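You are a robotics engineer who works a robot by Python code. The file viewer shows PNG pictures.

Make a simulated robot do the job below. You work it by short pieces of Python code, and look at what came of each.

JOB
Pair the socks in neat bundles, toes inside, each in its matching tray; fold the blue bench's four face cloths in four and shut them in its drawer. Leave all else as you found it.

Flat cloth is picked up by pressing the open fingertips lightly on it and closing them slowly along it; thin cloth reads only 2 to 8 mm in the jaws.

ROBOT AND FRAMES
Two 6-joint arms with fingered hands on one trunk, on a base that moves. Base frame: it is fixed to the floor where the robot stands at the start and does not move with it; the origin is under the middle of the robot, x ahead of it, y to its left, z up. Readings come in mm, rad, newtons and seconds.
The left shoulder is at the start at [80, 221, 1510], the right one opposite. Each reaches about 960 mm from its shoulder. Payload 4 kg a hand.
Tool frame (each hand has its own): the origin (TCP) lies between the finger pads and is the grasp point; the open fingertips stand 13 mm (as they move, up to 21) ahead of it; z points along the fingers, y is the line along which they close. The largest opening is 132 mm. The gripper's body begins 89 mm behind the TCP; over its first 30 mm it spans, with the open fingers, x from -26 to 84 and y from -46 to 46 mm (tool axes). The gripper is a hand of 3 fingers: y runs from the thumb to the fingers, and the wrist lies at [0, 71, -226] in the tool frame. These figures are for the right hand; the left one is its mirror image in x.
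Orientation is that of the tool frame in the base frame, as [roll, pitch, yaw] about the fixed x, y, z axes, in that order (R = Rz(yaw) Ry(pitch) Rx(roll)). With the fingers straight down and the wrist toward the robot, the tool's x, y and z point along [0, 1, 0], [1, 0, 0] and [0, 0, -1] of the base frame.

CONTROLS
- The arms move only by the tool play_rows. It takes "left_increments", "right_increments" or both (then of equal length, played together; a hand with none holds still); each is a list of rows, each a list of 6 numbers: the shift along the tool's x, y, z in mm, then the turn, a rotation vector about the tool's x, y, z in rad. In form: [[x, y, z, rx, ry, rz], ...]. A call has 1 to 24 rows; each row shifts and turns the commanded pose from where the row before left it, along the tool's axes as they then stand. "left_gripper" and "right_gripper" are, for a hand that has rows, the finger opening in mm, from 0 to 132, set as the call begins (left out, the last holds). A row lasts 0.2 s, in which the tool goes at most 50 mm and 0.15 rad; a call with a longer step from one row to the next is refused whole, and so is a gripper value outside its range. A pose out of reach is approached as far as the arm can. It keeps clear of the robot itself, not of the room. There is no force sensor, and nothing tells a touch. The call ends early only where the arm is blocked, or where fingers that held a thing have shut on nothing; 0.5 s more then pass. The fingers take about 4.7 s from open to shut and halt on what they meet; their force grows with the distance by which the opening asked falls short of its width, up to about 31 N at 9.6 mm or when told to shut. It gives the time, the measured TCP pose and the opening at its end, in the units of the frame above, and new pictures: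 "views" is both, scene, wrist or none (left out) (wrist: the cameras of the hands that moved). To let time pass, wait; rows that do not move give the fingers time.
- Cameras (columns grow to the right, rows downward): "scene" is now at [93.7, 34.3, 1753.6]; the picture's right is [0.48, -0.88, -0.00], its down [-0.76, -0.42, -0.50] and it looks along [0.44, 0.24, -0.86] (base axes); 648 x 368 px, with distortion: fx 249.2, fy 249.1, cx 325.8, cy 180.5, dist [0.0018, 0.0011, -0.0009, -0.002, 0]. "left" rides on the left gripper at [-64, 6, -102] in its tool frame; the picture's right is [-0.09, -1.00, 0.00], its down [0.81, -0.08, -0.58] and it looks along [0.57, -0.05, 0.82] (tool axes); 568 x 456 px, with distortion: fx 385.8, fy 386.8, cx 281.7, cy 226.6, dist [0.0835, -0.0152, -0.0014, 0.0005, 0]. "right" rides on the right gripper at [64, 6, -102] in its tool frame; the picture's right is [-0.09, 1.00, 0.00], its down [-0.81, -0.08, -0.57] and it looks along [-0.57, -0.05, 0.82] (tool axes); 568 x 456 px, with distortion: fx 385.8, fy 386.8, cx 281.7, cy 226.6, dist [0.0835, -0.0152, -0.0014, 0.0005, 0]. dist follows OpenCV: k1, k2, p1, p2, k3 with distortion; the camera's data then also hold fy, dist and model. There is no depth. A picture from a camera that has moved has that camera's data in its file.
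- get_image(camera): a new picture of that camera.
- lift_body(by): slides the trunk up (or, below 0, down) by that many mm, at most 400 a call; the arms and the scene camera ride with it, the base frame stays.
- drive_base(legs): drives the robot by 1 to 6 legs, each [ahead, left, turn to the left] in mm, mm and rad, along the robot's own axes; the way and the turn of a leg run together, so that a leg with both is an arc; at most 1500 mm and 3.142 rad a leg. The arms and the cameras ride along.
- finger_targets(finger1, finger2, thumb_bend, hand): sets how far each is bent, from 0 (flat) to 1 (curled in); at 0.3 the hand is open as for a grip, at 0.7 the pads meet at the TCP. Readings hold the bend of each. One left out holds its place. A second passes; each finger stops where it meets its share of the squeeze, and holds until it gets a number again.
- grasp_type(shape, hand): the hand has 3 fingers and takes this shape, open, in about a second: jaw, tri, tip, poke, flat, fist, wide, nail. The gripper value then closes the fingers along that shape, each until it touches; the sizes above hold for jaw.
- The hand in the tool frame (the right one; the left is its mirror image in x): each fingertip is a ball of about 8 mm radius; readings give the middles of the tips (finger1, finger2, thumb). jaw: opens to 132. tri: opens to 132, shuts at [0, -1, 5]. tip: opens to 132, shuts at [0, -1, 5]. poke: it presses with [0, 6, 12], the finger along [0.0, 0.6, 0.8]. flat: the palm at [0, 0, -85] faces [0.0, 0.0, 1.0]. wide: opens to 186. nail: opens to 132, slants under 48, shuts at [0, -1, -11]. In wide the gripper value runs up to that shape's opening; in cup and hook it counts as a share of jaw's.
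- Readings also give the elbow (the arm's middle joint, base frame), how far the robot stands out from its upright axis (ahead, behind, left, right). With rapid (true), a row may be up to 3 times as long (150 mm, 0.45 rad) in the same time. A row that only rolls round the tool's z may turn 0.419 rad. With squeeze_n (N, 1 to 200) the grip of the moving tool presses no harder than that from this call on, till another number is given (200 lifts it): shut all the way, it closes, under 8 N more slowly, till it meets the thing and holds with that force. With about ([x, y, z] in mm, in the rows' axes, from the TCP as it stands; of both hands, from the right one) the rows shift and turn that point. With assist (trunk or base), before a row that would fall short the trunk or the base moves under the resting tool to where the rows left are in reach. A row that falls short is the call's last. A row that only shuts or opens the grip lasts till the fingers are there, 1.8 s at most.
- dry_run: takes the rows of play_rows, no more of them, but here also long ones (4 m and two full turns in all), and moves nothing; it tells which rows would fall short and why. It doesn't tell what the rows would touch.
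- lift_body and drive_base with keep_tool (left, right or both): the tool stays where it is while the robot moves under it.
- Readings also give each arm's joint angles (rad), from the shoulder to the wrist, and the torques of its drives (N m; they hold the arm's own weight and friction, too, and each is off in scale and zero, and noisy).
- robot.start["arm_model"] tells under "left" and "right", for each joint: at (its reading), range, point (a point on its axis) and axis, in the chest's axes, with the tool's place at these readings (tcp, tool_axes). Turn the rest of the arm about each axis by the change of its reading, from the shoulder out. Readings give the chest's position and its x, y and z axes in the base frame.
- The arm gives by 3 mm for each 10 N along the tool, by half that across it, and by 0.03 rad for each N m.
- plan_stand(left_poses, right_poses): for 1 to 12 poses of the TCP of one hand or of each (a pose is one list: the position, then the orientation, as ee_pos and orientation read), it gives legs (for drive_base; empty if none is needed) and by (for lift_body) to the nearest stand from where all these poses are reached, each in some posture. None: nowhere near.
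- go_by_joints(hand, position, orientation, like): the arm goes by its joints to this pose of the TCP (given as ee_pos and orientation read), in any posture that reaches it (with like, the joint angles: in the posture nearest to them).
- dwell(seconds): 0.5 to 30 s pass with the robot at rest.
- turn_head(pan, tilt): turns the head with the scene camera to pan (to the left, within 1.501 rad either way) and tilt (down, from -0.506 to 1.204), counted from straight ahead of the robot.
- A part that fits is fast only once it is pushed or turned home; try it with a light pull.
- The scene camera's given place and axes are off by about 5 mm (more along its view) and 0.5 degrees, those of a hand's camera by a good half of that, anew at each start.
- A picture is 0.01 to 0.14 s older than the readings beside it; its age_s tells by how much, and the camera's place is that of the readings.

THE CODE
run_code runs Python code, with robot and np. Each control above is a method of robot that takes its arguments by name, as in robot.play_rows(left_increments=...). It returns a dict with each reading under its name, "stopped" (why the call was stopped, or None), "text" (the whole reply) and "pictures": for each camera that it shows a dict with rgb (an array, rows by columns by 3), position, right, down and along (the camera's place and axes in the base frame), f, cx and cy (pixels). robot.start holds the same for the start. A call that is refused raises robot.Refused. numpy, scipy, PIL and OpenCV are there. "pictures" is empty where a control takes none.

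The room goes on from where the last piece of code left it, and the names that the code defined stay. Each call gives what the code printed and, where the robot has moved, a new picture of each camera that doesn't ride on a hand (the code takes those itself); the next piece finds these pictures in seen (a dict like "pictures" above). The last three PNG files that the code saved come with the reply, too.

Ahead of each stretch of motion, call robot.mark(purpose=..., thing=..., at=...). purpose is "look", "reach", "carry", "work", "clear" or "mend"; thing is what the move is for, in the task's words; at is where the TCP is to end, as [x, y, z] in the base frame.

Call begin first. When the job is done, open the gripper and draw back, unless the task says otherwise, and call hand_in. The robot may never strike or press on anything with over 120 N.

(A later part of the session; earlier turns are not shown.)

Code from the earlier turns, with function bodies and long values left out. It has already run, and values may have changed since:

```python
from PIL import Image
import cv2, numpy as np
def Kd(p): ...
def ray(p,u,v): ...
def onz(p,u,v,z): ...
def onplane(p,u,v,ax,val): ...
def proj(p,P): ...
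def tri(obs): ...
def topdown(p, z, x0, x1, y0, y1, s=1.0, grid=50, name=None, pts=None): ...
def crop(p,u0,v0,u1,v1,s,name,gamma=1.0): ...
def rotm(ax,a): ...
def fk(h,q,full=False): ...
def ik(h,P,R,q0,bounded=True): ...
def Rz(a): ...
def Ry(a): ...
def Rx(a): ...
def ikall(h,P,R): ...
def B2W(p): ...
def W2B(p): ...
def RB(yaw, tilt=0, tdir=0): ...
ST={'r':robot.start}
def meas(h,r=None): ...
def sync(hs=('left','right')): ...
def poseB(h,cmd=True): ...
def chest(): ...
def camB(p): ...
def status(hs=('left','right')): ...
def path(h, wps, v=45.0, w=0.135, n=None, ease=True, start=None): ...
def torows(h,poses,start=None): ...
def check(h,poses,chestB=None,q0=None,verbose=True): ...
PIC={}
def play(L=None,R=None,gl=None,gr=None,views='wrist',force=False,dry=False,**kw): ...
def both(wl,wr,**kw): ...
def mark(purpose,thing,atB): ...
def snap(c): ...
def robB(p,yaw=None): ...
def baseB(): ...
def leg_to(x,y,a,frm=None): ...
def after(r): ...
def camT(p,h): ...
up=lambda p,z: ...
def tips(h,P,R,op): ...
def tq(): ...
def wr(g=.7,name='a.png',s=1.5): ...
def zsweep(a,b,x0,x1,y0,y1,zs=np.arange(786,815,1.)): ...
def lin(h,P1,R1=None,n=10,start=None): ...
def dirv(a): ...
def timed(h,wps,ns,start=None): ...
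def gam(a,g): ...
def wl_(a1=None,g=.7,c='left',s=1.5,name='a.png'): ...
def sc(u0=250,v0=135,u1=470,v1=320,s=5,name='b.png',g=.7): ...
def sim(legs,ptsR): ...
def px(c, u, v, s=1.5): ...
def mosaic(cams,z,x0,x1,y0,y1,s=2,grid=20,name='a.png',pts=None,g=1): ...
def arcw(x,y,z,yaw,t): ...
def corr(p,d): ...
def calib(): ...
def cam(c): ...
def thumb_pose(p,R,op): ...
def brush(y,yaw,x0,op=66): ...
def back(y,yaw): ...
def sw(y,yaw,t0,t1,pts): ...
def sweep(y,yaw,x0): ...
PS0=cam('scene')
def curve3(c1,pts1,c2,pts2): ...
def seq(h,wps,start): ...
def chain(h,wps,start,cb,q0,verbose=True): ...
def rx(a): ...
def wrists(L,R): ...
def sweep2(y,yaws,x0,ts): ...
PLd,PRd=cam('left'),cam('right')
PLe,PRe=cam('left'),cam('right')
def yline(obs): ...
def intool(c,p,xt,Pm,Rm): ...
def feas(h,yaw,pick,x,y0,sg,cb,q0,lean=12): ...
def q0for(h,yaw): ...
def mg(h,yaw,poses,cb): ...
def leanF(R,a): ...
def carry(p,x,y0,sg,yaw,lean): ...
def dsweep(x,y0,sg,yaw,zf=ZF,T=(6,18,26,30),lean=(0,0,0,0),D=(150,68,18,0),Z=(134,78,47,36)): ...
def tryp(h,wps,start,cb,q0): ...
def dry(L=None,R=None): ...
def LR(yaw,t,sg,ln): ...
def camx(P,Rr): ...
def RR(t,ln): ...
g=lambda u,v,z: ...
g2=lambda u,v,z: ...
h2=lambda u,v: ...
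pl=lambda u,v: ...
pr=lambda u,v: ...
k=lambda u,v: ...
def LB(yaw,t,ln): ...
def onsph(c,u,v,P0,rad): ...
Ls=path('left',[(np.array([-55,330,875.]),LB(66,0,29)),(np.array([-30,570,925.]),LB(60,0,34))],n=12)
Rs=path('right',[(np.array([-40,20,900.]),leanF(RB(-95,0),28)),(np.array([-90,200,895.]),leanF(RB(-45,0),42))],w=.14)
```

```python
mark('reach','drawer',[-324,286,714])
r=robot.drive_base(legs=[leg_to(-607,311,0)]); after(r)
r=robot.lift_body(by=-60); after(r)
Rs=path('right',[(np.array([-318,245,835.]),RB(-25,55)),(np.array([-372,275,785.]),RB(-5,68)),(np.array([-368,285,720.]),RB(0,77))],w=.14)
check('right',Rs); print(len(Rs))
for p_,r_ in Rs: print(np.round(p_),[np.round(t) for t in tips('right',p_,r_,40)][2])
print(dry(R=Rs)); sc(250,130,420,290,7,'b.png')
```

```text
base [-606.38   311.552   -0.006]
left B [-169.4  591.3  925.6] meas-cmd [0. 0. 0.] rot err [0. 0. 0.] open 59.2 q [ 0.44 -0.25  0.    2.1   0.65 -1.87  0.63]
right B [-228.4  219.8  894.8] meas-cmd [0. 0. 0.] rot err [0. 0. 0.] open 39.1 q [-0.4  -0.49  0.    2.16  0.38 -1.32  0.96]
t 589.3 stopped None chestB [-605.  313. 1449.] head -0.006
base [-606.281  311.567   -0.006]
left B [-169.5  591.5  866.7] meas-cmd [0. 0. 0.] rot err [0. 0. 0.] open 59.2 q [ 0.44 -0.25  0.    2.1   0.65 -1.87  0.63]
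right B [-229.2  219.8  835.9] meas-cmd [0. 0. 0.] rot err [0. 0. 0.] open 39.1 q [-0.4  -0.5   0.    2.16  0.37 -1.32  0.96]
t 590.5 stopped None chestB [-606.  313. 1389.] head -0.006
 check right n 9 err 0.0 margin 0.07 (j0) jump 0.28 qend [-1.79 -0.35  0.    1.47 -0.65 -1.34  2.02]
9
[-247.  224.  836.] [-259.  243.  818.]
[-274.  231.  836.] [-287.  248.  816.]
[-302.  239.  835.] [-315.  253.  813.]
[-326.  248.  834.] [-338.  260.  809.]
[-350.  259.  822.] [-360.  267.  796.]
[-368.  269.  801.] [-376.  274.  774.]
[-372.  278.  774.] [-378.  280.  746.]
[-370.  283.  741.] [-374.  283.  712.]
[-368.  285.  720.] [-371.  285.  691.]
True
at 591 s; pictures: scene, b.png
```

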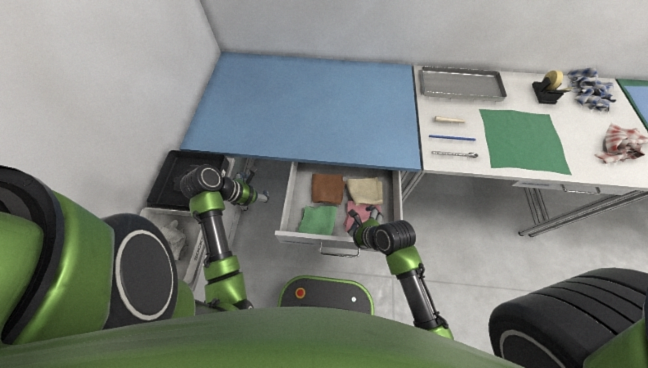

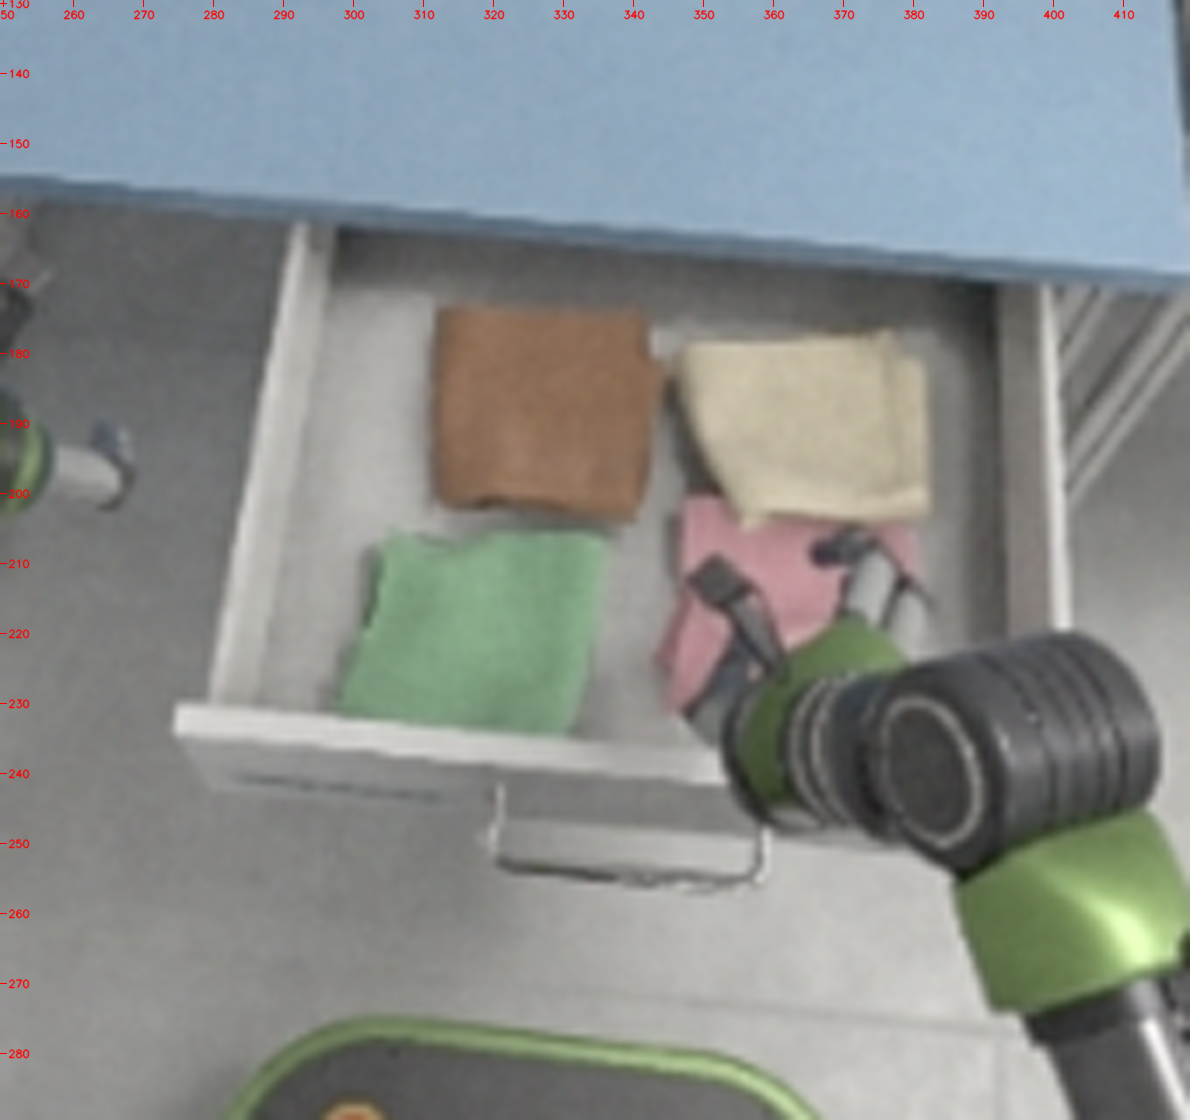

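```python
play(None,Rs); CH=cam('right'); wl_(None,.8,'right',2)
for p in [(-336,221,717),(-336,288,717),(-336,355,717)]: print(p,np.round(proj(CH,np.array(p,float))[0]*2))
```

```text
right B [-367.8  285.3  719.3] meas-cmd [ 0.2  0.3 -0.7] rot err [-0.    -0.004 -0.002] open 39.1 q [-1.8  -0.35  0.    1.46 -0.65 -1.34  2.03]
t 592.9 stopped None chestB [-606.  314. 1389.] head -0.006
(-336, 221, 717) [590. 582.]
(-336, 288, 717) [565. 323.]
(-336, 355, 717) [ 521. -149.]
at 593 s; pictures: scene, a.png
```

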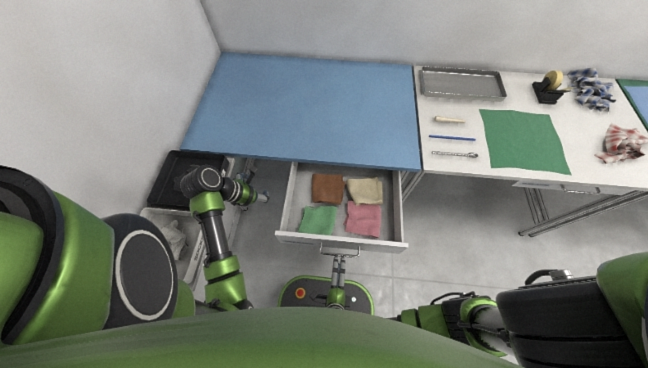

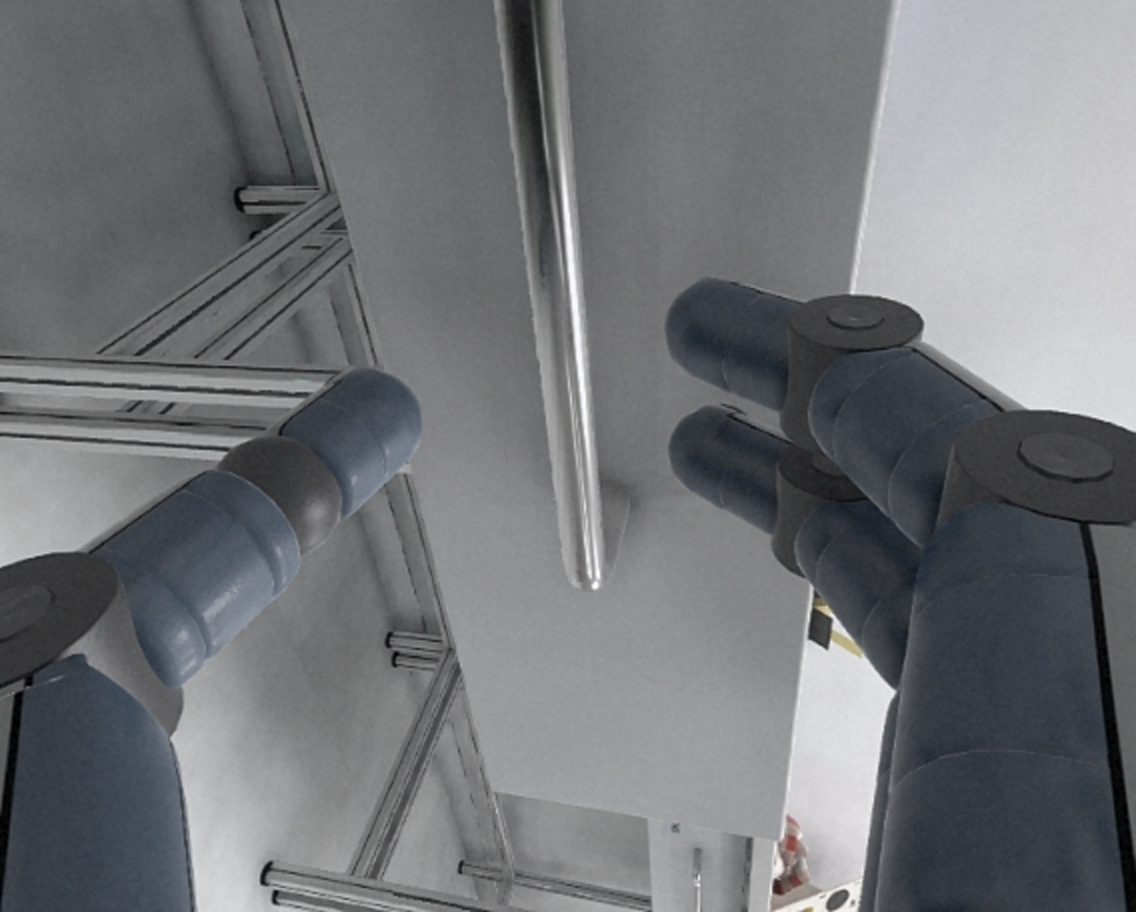

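```python
H=(np.array([-331,286,715.5]),RB(0,79))
S=timed('right',[(np.array([-345,286,717.]),RB(0,79)),H],[2,2])
play(None,S,gr=28,views=None)
play(R=[H]*5,gr=0); a1=PIC['right']['rgb'].copy(); print(ST['r']['right_fingertips'])
xs=np.cumsum([6,15,24,30,32,32,32,32,32,30,24,18,11,6]); print(xs[-1])
S=[(H[0]+[x,0,0],RB(0,80)) for x in xs]
if dry(R=S) and ST['r']['right_opening']>3:
    mark('work','drawer',[6,286,715.5])
    play(None,S); wl_(a1,.8,'right',1.5); print(ST['r']['right_fingertips'],ST['r']['right_joint torques']); sc(250,130,420,290,7,'b.png')
```

```text
right B [-330.8  285.7  714.6] meas-cmd [ 0.2 -0.3 -0.9] rot err [ 0.003  0.    -0.006] open 27.5 q [-1.64 -0.34  0.    1.42 -0.73 -1.23  1.95]
t 594.2 stopped None chestB [-606.  314. 1389.] head -0.006
right B [-327.   285.5  712.2] meas-cmd [ 4.  -0.5 -3.3] rot err [ 0.002  0.002 -0.004] open 0.0 q [-1.62 -0.34  0.    1.41 -0.74 -1.22  1.94]
t 596.3 stopped None chestB [-604.  314. 1389.] head -0.006
[[12.3, 2.6, 2.8], [-12.3, 1.6, 4.2], [-0.5, -4.1, 2.3]]
324
at 596 s; pictures: scene
```

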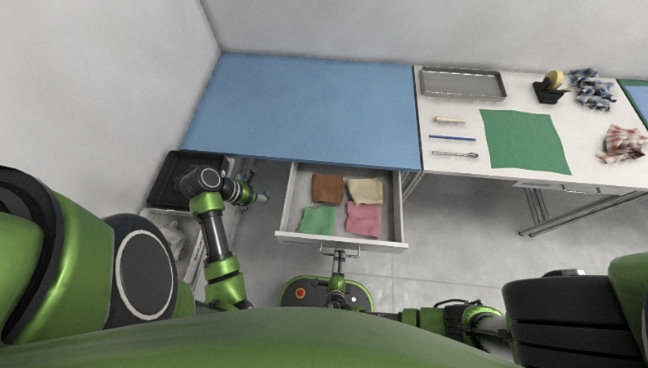

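```python
snap('right'); CH2=cam('right'); wl_(None,.8,'right',2)
P,Rr=poseB('right',False)
# knuckle outline of the near finger (tool x = +12+9 at the disc face)
for nm,p in [('disc1',(690,322)),('disc2',(870,440))]:
    o,r=ray(CH2,*h2(*p)); ot=Rr.T@(o-P); rt=Rr.T@r; print(nm,np.round(ot+rt*(21-ot[0])/rt[0]))
```

```text
disc1 [ 21.  22. -10.]
disc2 [ 21.  36. -38.]
at 596 s; pictures: a.png
```

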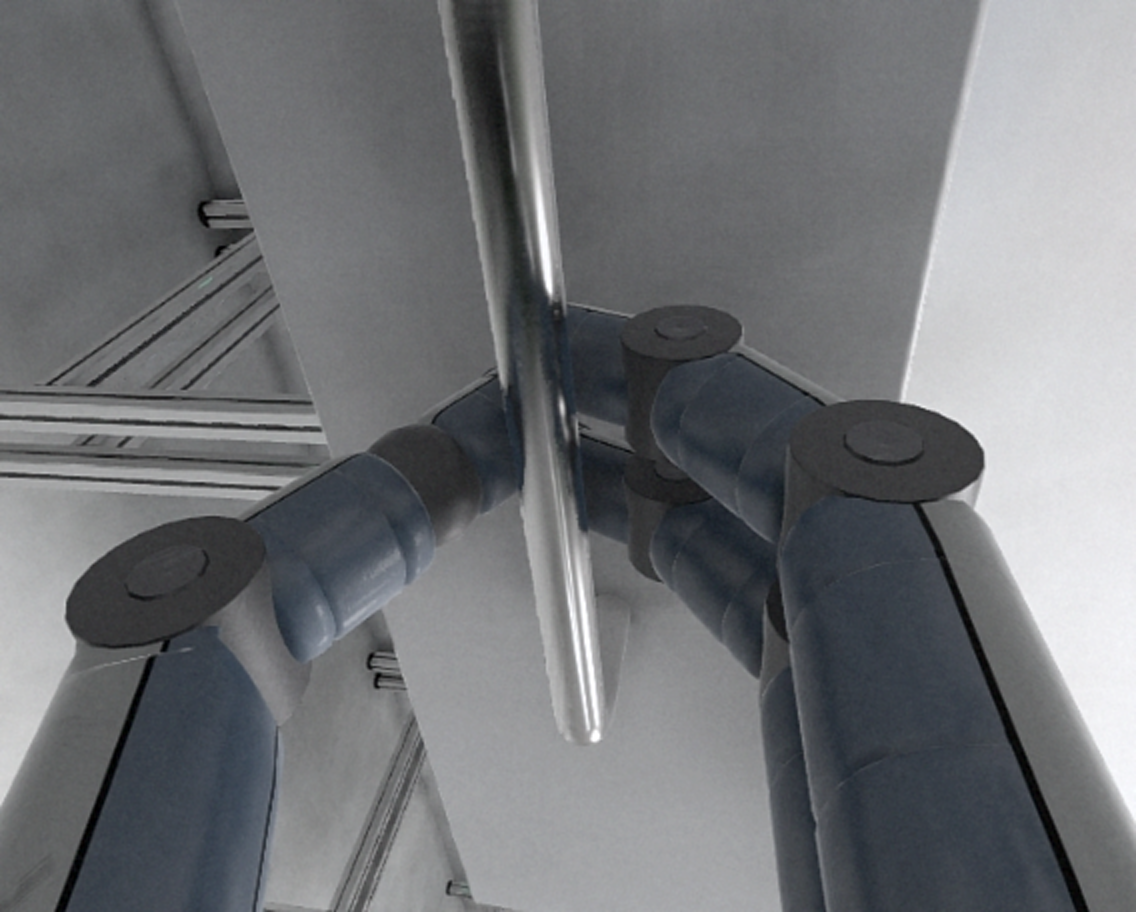

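```python
xs=np.cumsum([7,12,16,24,30,32,32,32,32,32,30,26,20,12,6]); print(xs[-1])
S=[(np.array([-331+x,286,713.]),RB(0,80)) for x in xs]
if dry(R=S):
    mark('work','drawer',[22,286,713])
    play(None,S); CH3=cam('right'); wl_(None,.8,'right',2); print(ST['r']['right_fingertips'],ST['r']['right_joint torques']); sc(250,130,420,230,7,'b.png')
```

```text
343
right B [ 10.2 285.7 712.5] meas-cmd [-1.8 -0.3 -0.5] rot err [ 0.001 -0.     0.002] open 0.0 q [-0.54  0.18  0.    0.87 -0.7  -0.52  1.06]
t 599.8 stopped None chestB [-605.  314. 1389.] head -0.006
[[11.6, 1.2, 1.4], [-11.5, -0.1, 2.1], [-0.1, 2.2, -1.5]] [2.99, 14.36, -0.08, 8.21, -0.81, 0.44, 0.45]
at 600 s; pictures: scene, a.png, b.png
```

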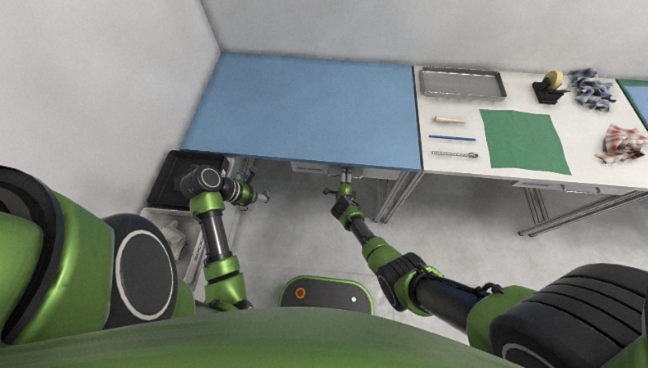

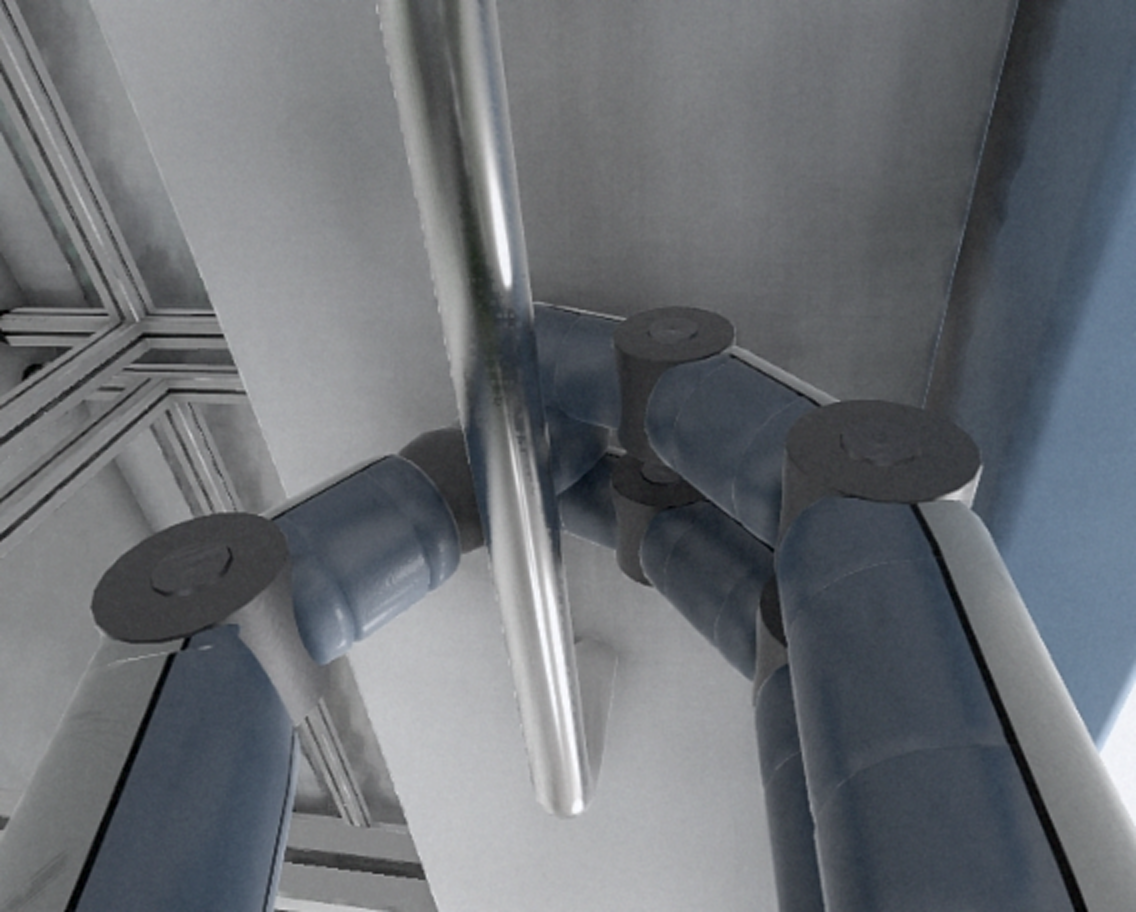

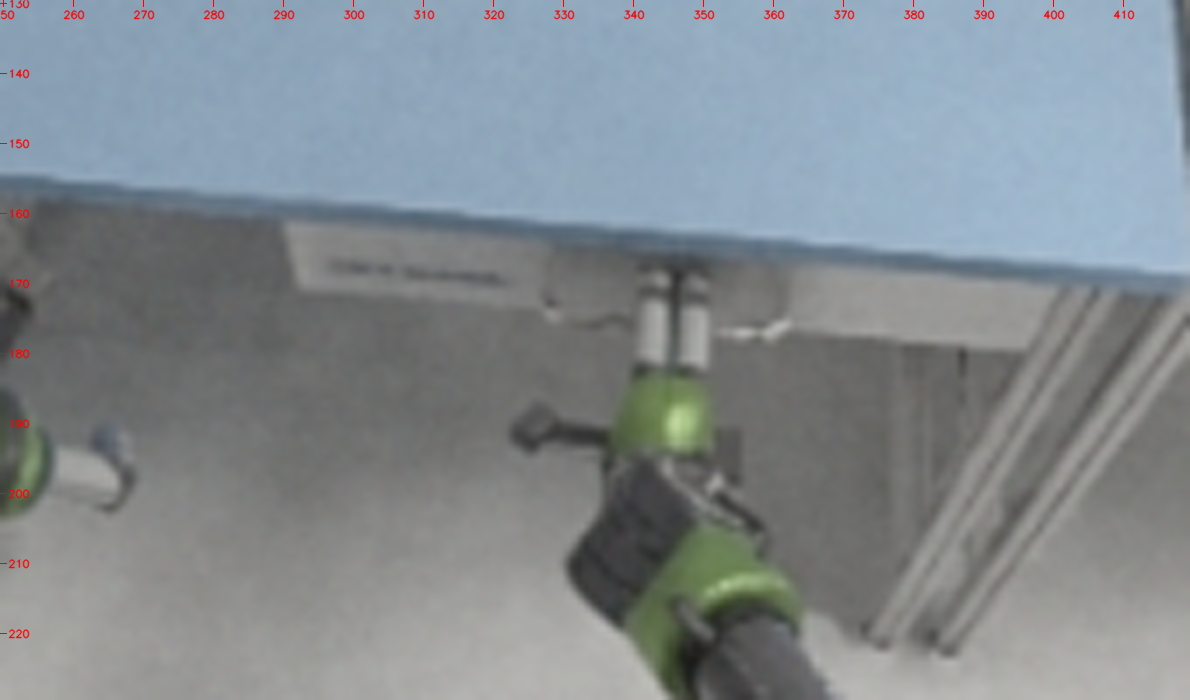

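```python
def barx(c,uv):
    o,r=ray(c,*h2(*uv)); return np.round(o+r*(223-o[1])/r[1],1)
print('bar end open',barx(CH,(585,575)),barx(CH2,(578,728)),'now',barx(CH3,(560,798)))
S=[(np.array([x,286,713.]),RB(0,80)) for x in (17,21,24,27,29,30)]
play(None,S); CH4=cam('right'); wl_(None,.8,'right',2); print(ST['r']['right_fingertips'],ST['r']['right_joint torques'])
```

```text
bar end open [-335.6  223.   715.8] [-335.3  223.   715.3] now [-11.8 223.  714.6]
right B [ 28.4 286.  712.2] meas-cmd [-1.6  0.  -0.8] rot err [0.001 0.002 0.002] open 0.0 q [-0.51  0.23  0.    0.78 -0.72 -0.49  1.06]
t 601.2 stopped None chestB [-605.  314. 1389.] head -0.006
[[11.6, 1.2, 1.4], [-11.5, -0.1, 2.1], [-0.1, 2.2, -1.5]] [2.06, 14.22, -0.05, 7.37, -0.6, 0.63, 0.22]
at 601 s; pictures: scene, a.png
```

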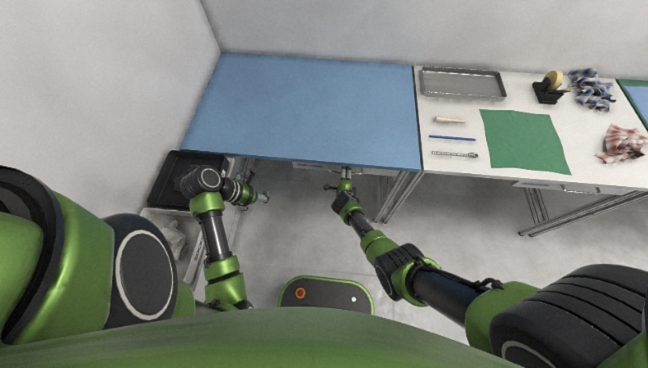

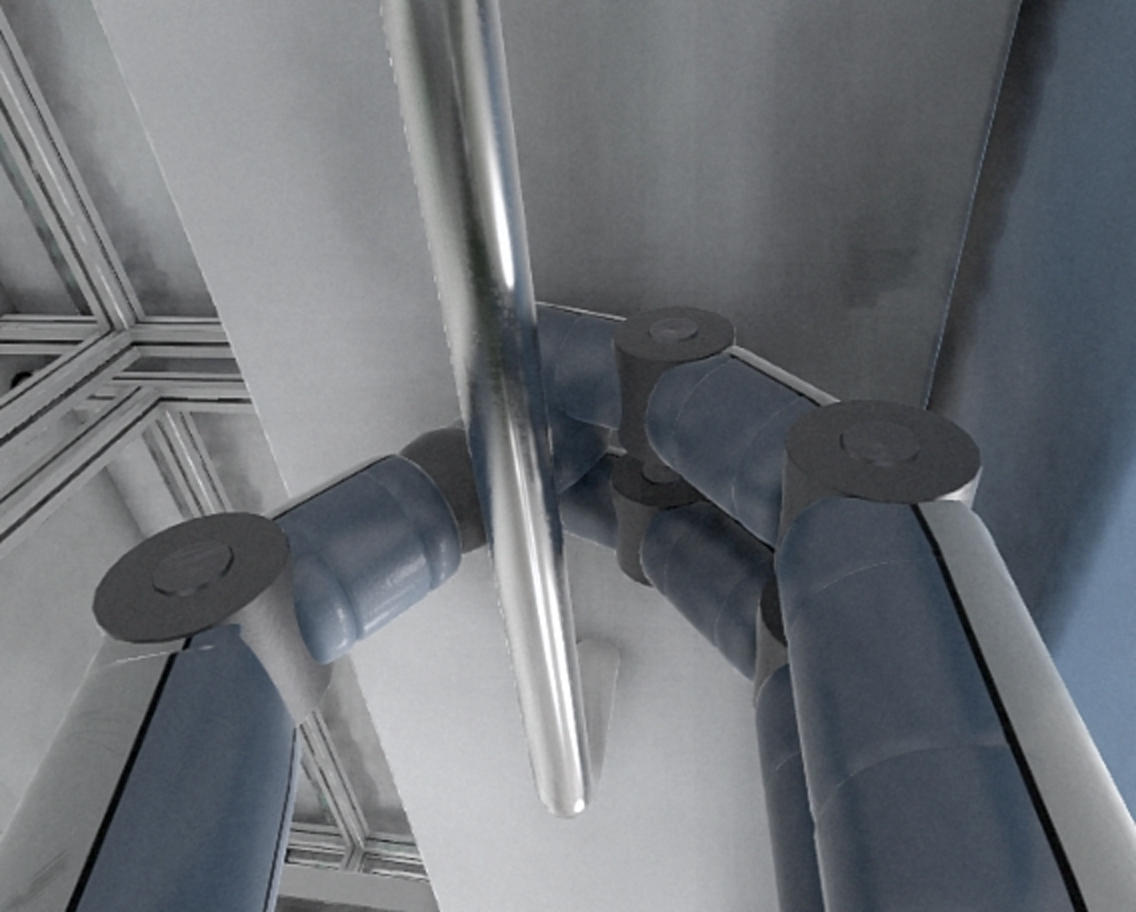

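```python
print('bar now',barx(CH4,(563,800)))
S=[(np.array([x,286,713.]),RB(0,80)) for x in (33,35,37)]
play(None,S); CH5=cam('right'); wl_(None,.8,'right',2); print(ST['r']['right_fingertips'],ST['r']['right_joint torques'])
```

```text
bar now [  6.  223.  714.9]
right B [ 29.7 286.  710.8] meas-cmd [-7.3 -0.  -2.2] rot err [-0.     0.004  0.003] open 0.0 q [-0.51  0.25  0.    0.76 -0.72 -0.48  1.06]
t 602.3 stopped None chestB [-607.  314. 1389.] head -0.006
[[11.8, 1.3, 1.6], [-12.0, -1.1, 1.8], [-0.4, 3.6, -1.0]] [4.51, 20.52, -0.36, 10.95, -0.99, 0.8, 0.32]
at 602 s; pictures: scene, a.png
```

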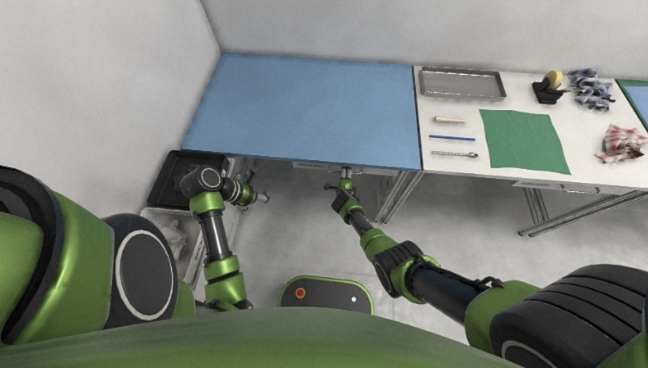

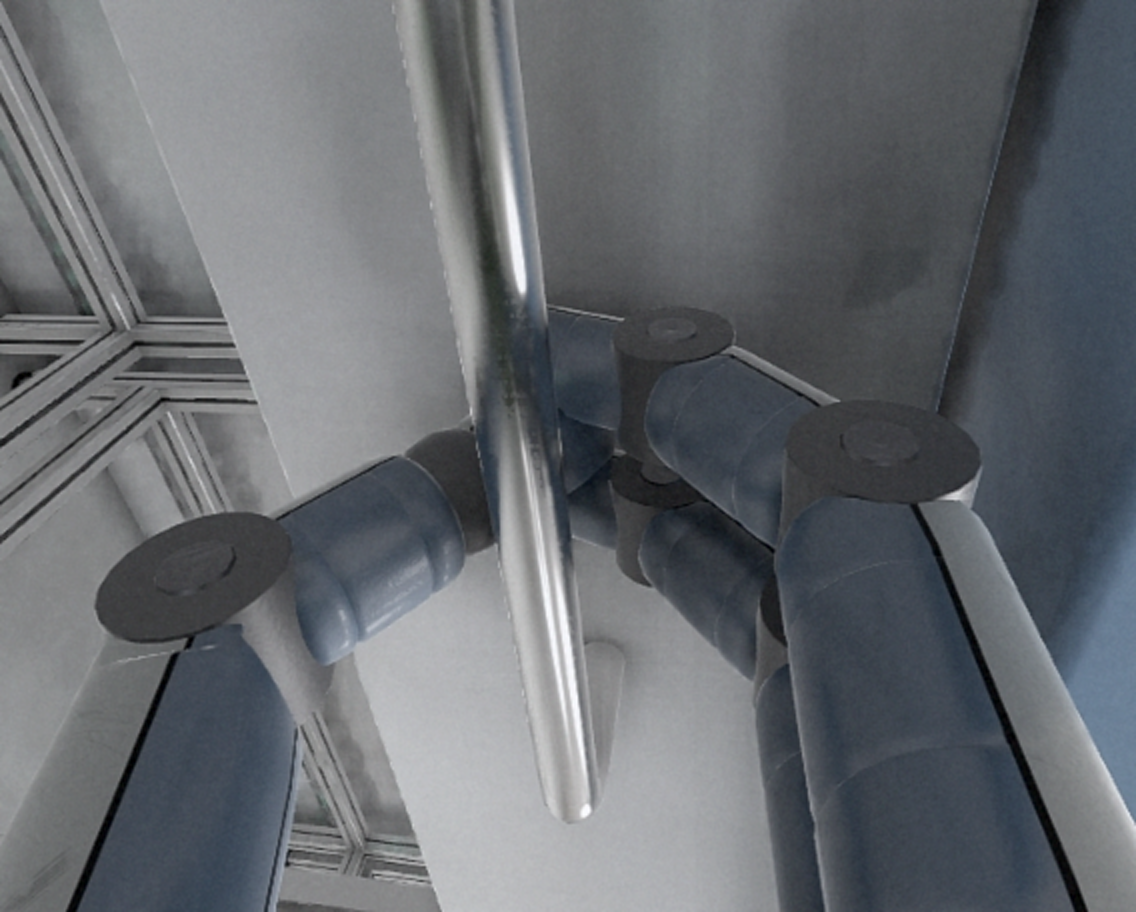

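```python
print('bar',barx(CH5,(570,806)))
mark('clear','drawer',[-150,250,830])
S=[(np.array([x,286,z]),RB(0,80)) for x,z in [(28,713.5),(24,714),(23,714.5),(22,715),(22,715),(22,715),(22,715)]]
play(None,S,gr=30); CH6=cam('right'); a1=PIC['right']['rgb'].copy()
if ST['r']['right_opening']>22:
    S=timed('right',[(np.array([-25,286,716.]),RB(0,80)),(np.array([-90,280,745.]),RB(0,74)),(np.array([-150,255,820.]),RB(-5,60))],[3,2,3])
    if dry(R=S):
        play(None,S,gr=None); CH7=cam('right'); wl_(a1,.8,'right',1.5); sc(250,130,420,230,7,'b.png')
```

```text
bar [  6.6 223.  715. ]
right B [ 20.3 285.  714.2] meas-cmd [-1.7 -1.  -0.8] rot err [ 0.002 -0.     0.   ] open 29.6 q [-0.52  0.2   0.    0.83 -0.7  -0.51  1.05]
t 604.2 stopped None chestB [-606.  314. 1389.] head -0.006
right B [-150.7  255.3  819.7] meas-cmd [-0.7  0.3 -0.3] rot err [-0.002 -0.001  0.005] open 29.9 q [-0.63 -0.31  0.    1.91 -0.16 -1.29  0.7 ]
t 606.6 stopped None chestB [-605.  314. 1389.] head -0.006
at 607 s; pictures: scene, a.png, b.png
```

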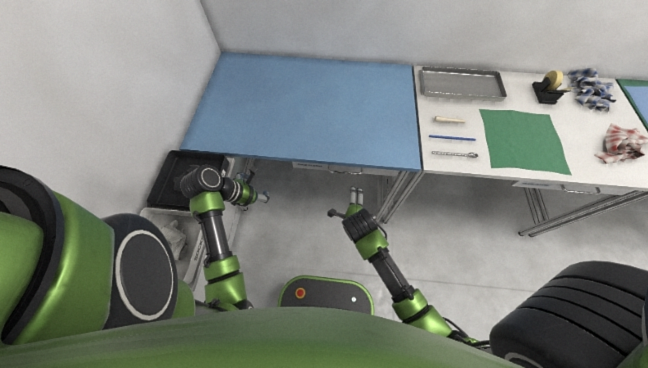

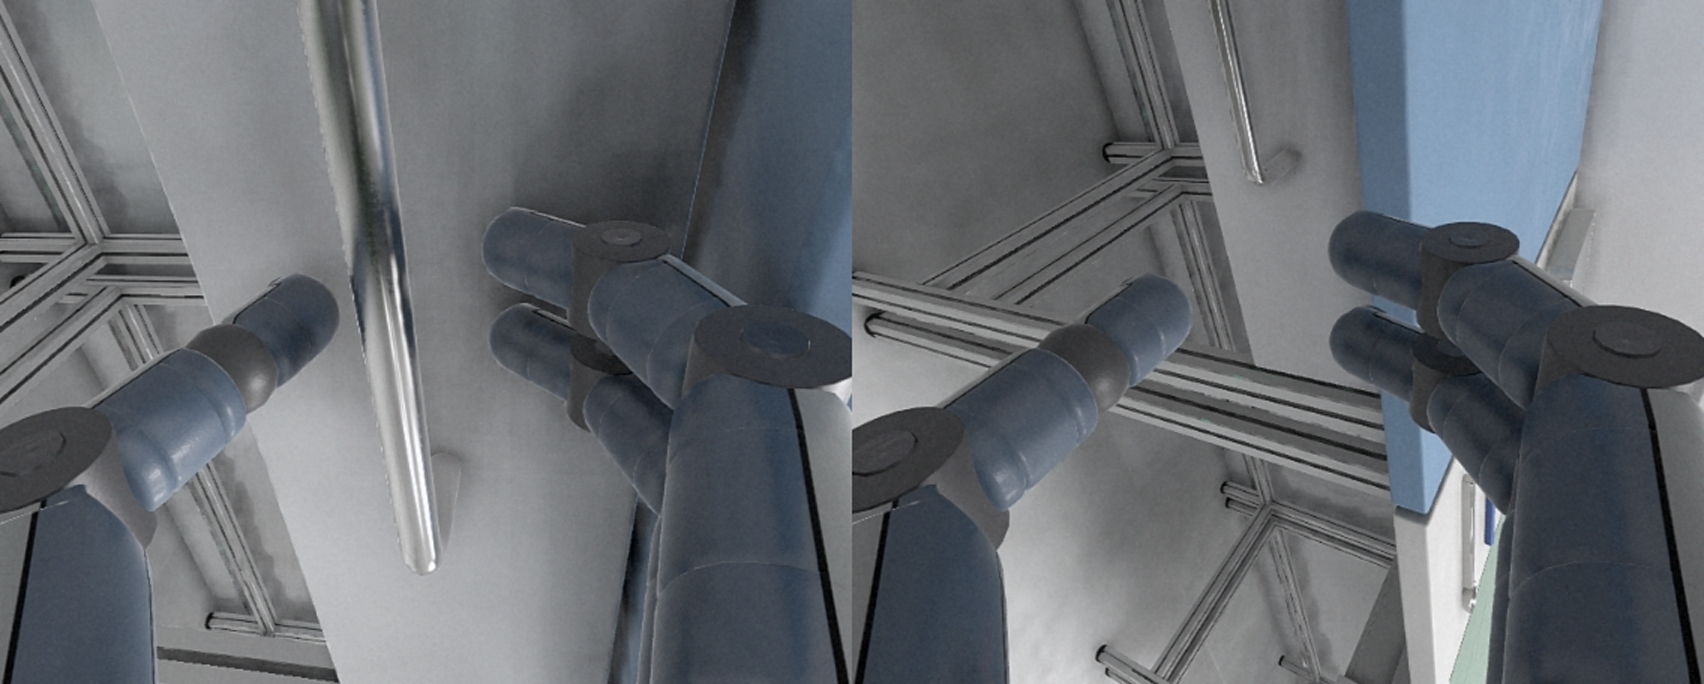

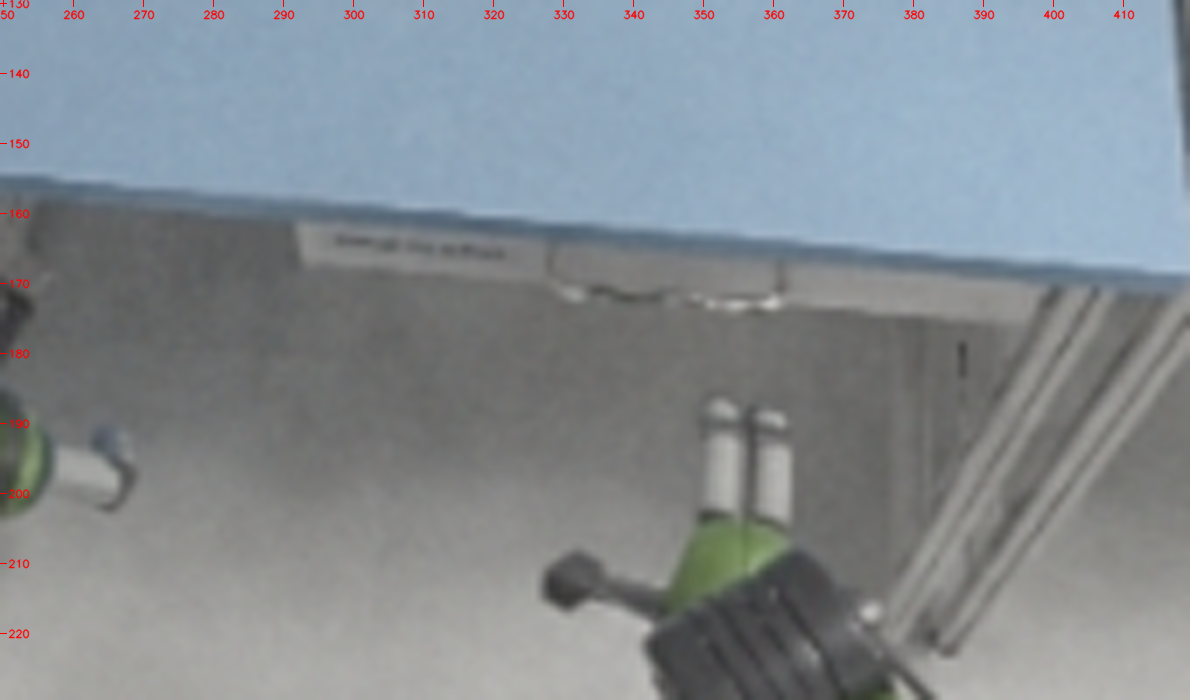

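```python
print('bar after release',barx(CH6,(421*2/1.5,562*2/1.5)), tri([(CH6,*pl(421,562)),(CH7,*pr(1255,178))]))
print('bench corner now',np.round(onz(CH7,*pr(1424,513),797)),np.round(onz(CH7,*pr(1395,505),776)))
q=snap('scene')
crop(q,125,135,265,290,7,'a.png',gamma=.6)
ims=[cv2.resize(gam(c['rgb'],.8),None,fx=1.25,fy=1.25,interpolation=cv2.INTER_CUBIC) for c in (PRd,PRe)]
Image.fromarray(np.hstack(ims)).save('b.png')
mosaic([PS0,q],800,-60,620,-760,60,s=1,grid=100,name='c.png',g=.9)
```

```text
bar after release [  6.9 223.  714.9] (array([  7.974, 220.884, 714.238]), [array([-0.8,  0.7]), array([ 0.5, -0.2])])
bench corner now [  4.   2. 797.] [  7.  -5. 776.]
at 607 s; pictures: a.png, b.png, c.png
```

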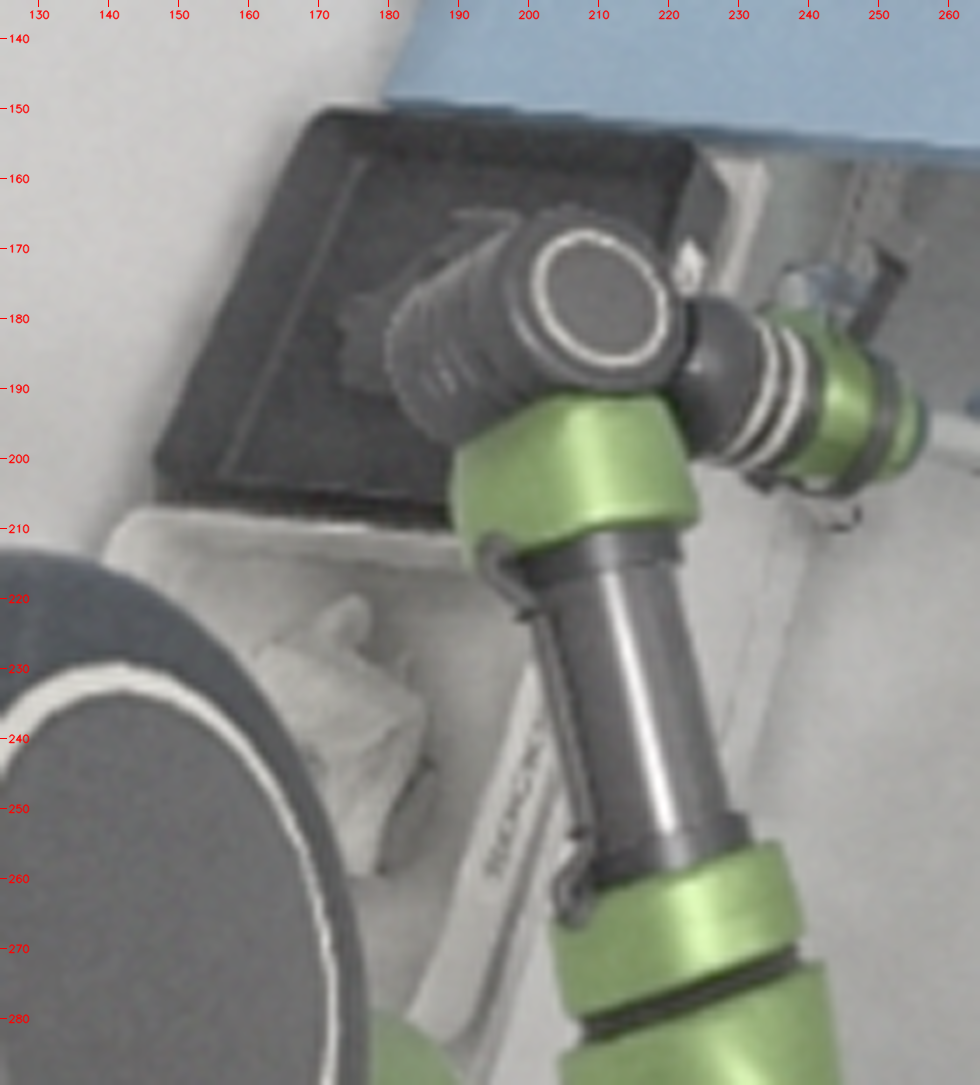

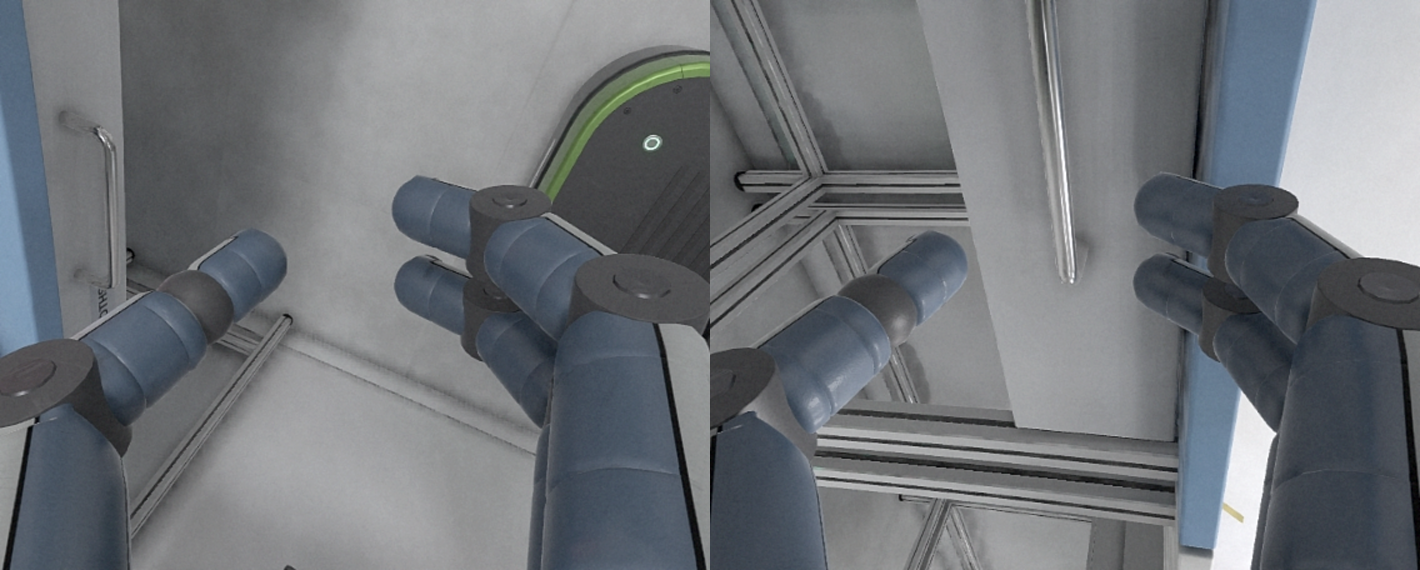

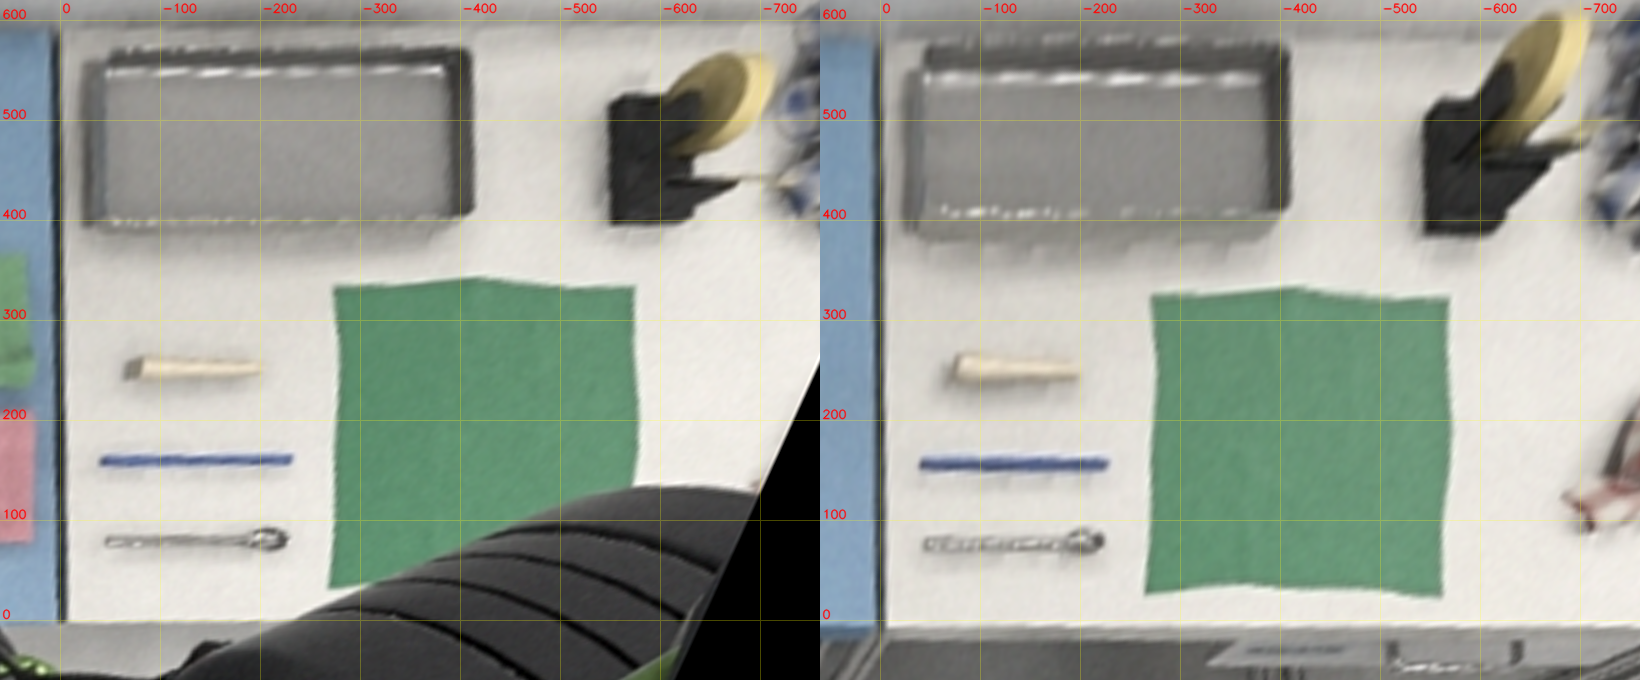

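```python
e=lambda u,v:((u-710+.5)/1.25-.5,(v+.5)/1.25-.5); d_=lambda u,v:((u+.5)/1.25-.5,(v+.5)/1.25-.5)
print('before: bar',tri([(PRe,*e(1068,277)),(PRd,*d_(110,135))]))
def ony(c,u,v,y):
    o,r=ray(c,u,v); return np.round(o+r*(y-o[1])/r[1],1)
print('before: bar(y=221)',ony(PRe,*e(1068,277),221),'corner top',ony(PRe,*e(1214,549),0),'low',ony(PRe,*e(1180,543),0))
print('now: bar(y=221)',ony(CH7,*pr(1255,178),221),'corner top',ony(CH7,*pr(1424,513),0),'low',ony(CH7,*pr(1395,505),0))
status()
```

```text
before: bar (array([  5.965, 221.167, 713.159]), [array([-3.8,  3.7]), array([-3.3,  1.7])])
before: bar(y=221) [ 10.1 221.  714.8] corner top [  5.    0.  799.2] low [  5.6   0.  776.7]
now: bar(y=221) [  7.2 221.  714.3] corner top [  4.9   0.  796.6] low [  3.8   0.  777.6]
left B [-169.7  591.7  865.7] meas-cmd [-0.1  0.2 -1. ] rot err [0.    0.002 0.001] open 59.2 q [ 0.44 -0.25  0.    2.09  0.65 -1.87  0.63]
right B [-150.7  255.3  819.7] meas-cmd [-0.7  0.3 -0.3] rot err [-0.002 -0.001  0.005] open 29.9 q [-0.63 -0.31  0.    1.91 -0.16 -1.29  0.7 ]
t 606.6 stopped None chestB [-605.  314. 1389.] head -0.006
at 607 s; pictures: none, as the robot has not moved
```

Request:
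hand_in()

```text
Handed in.
```

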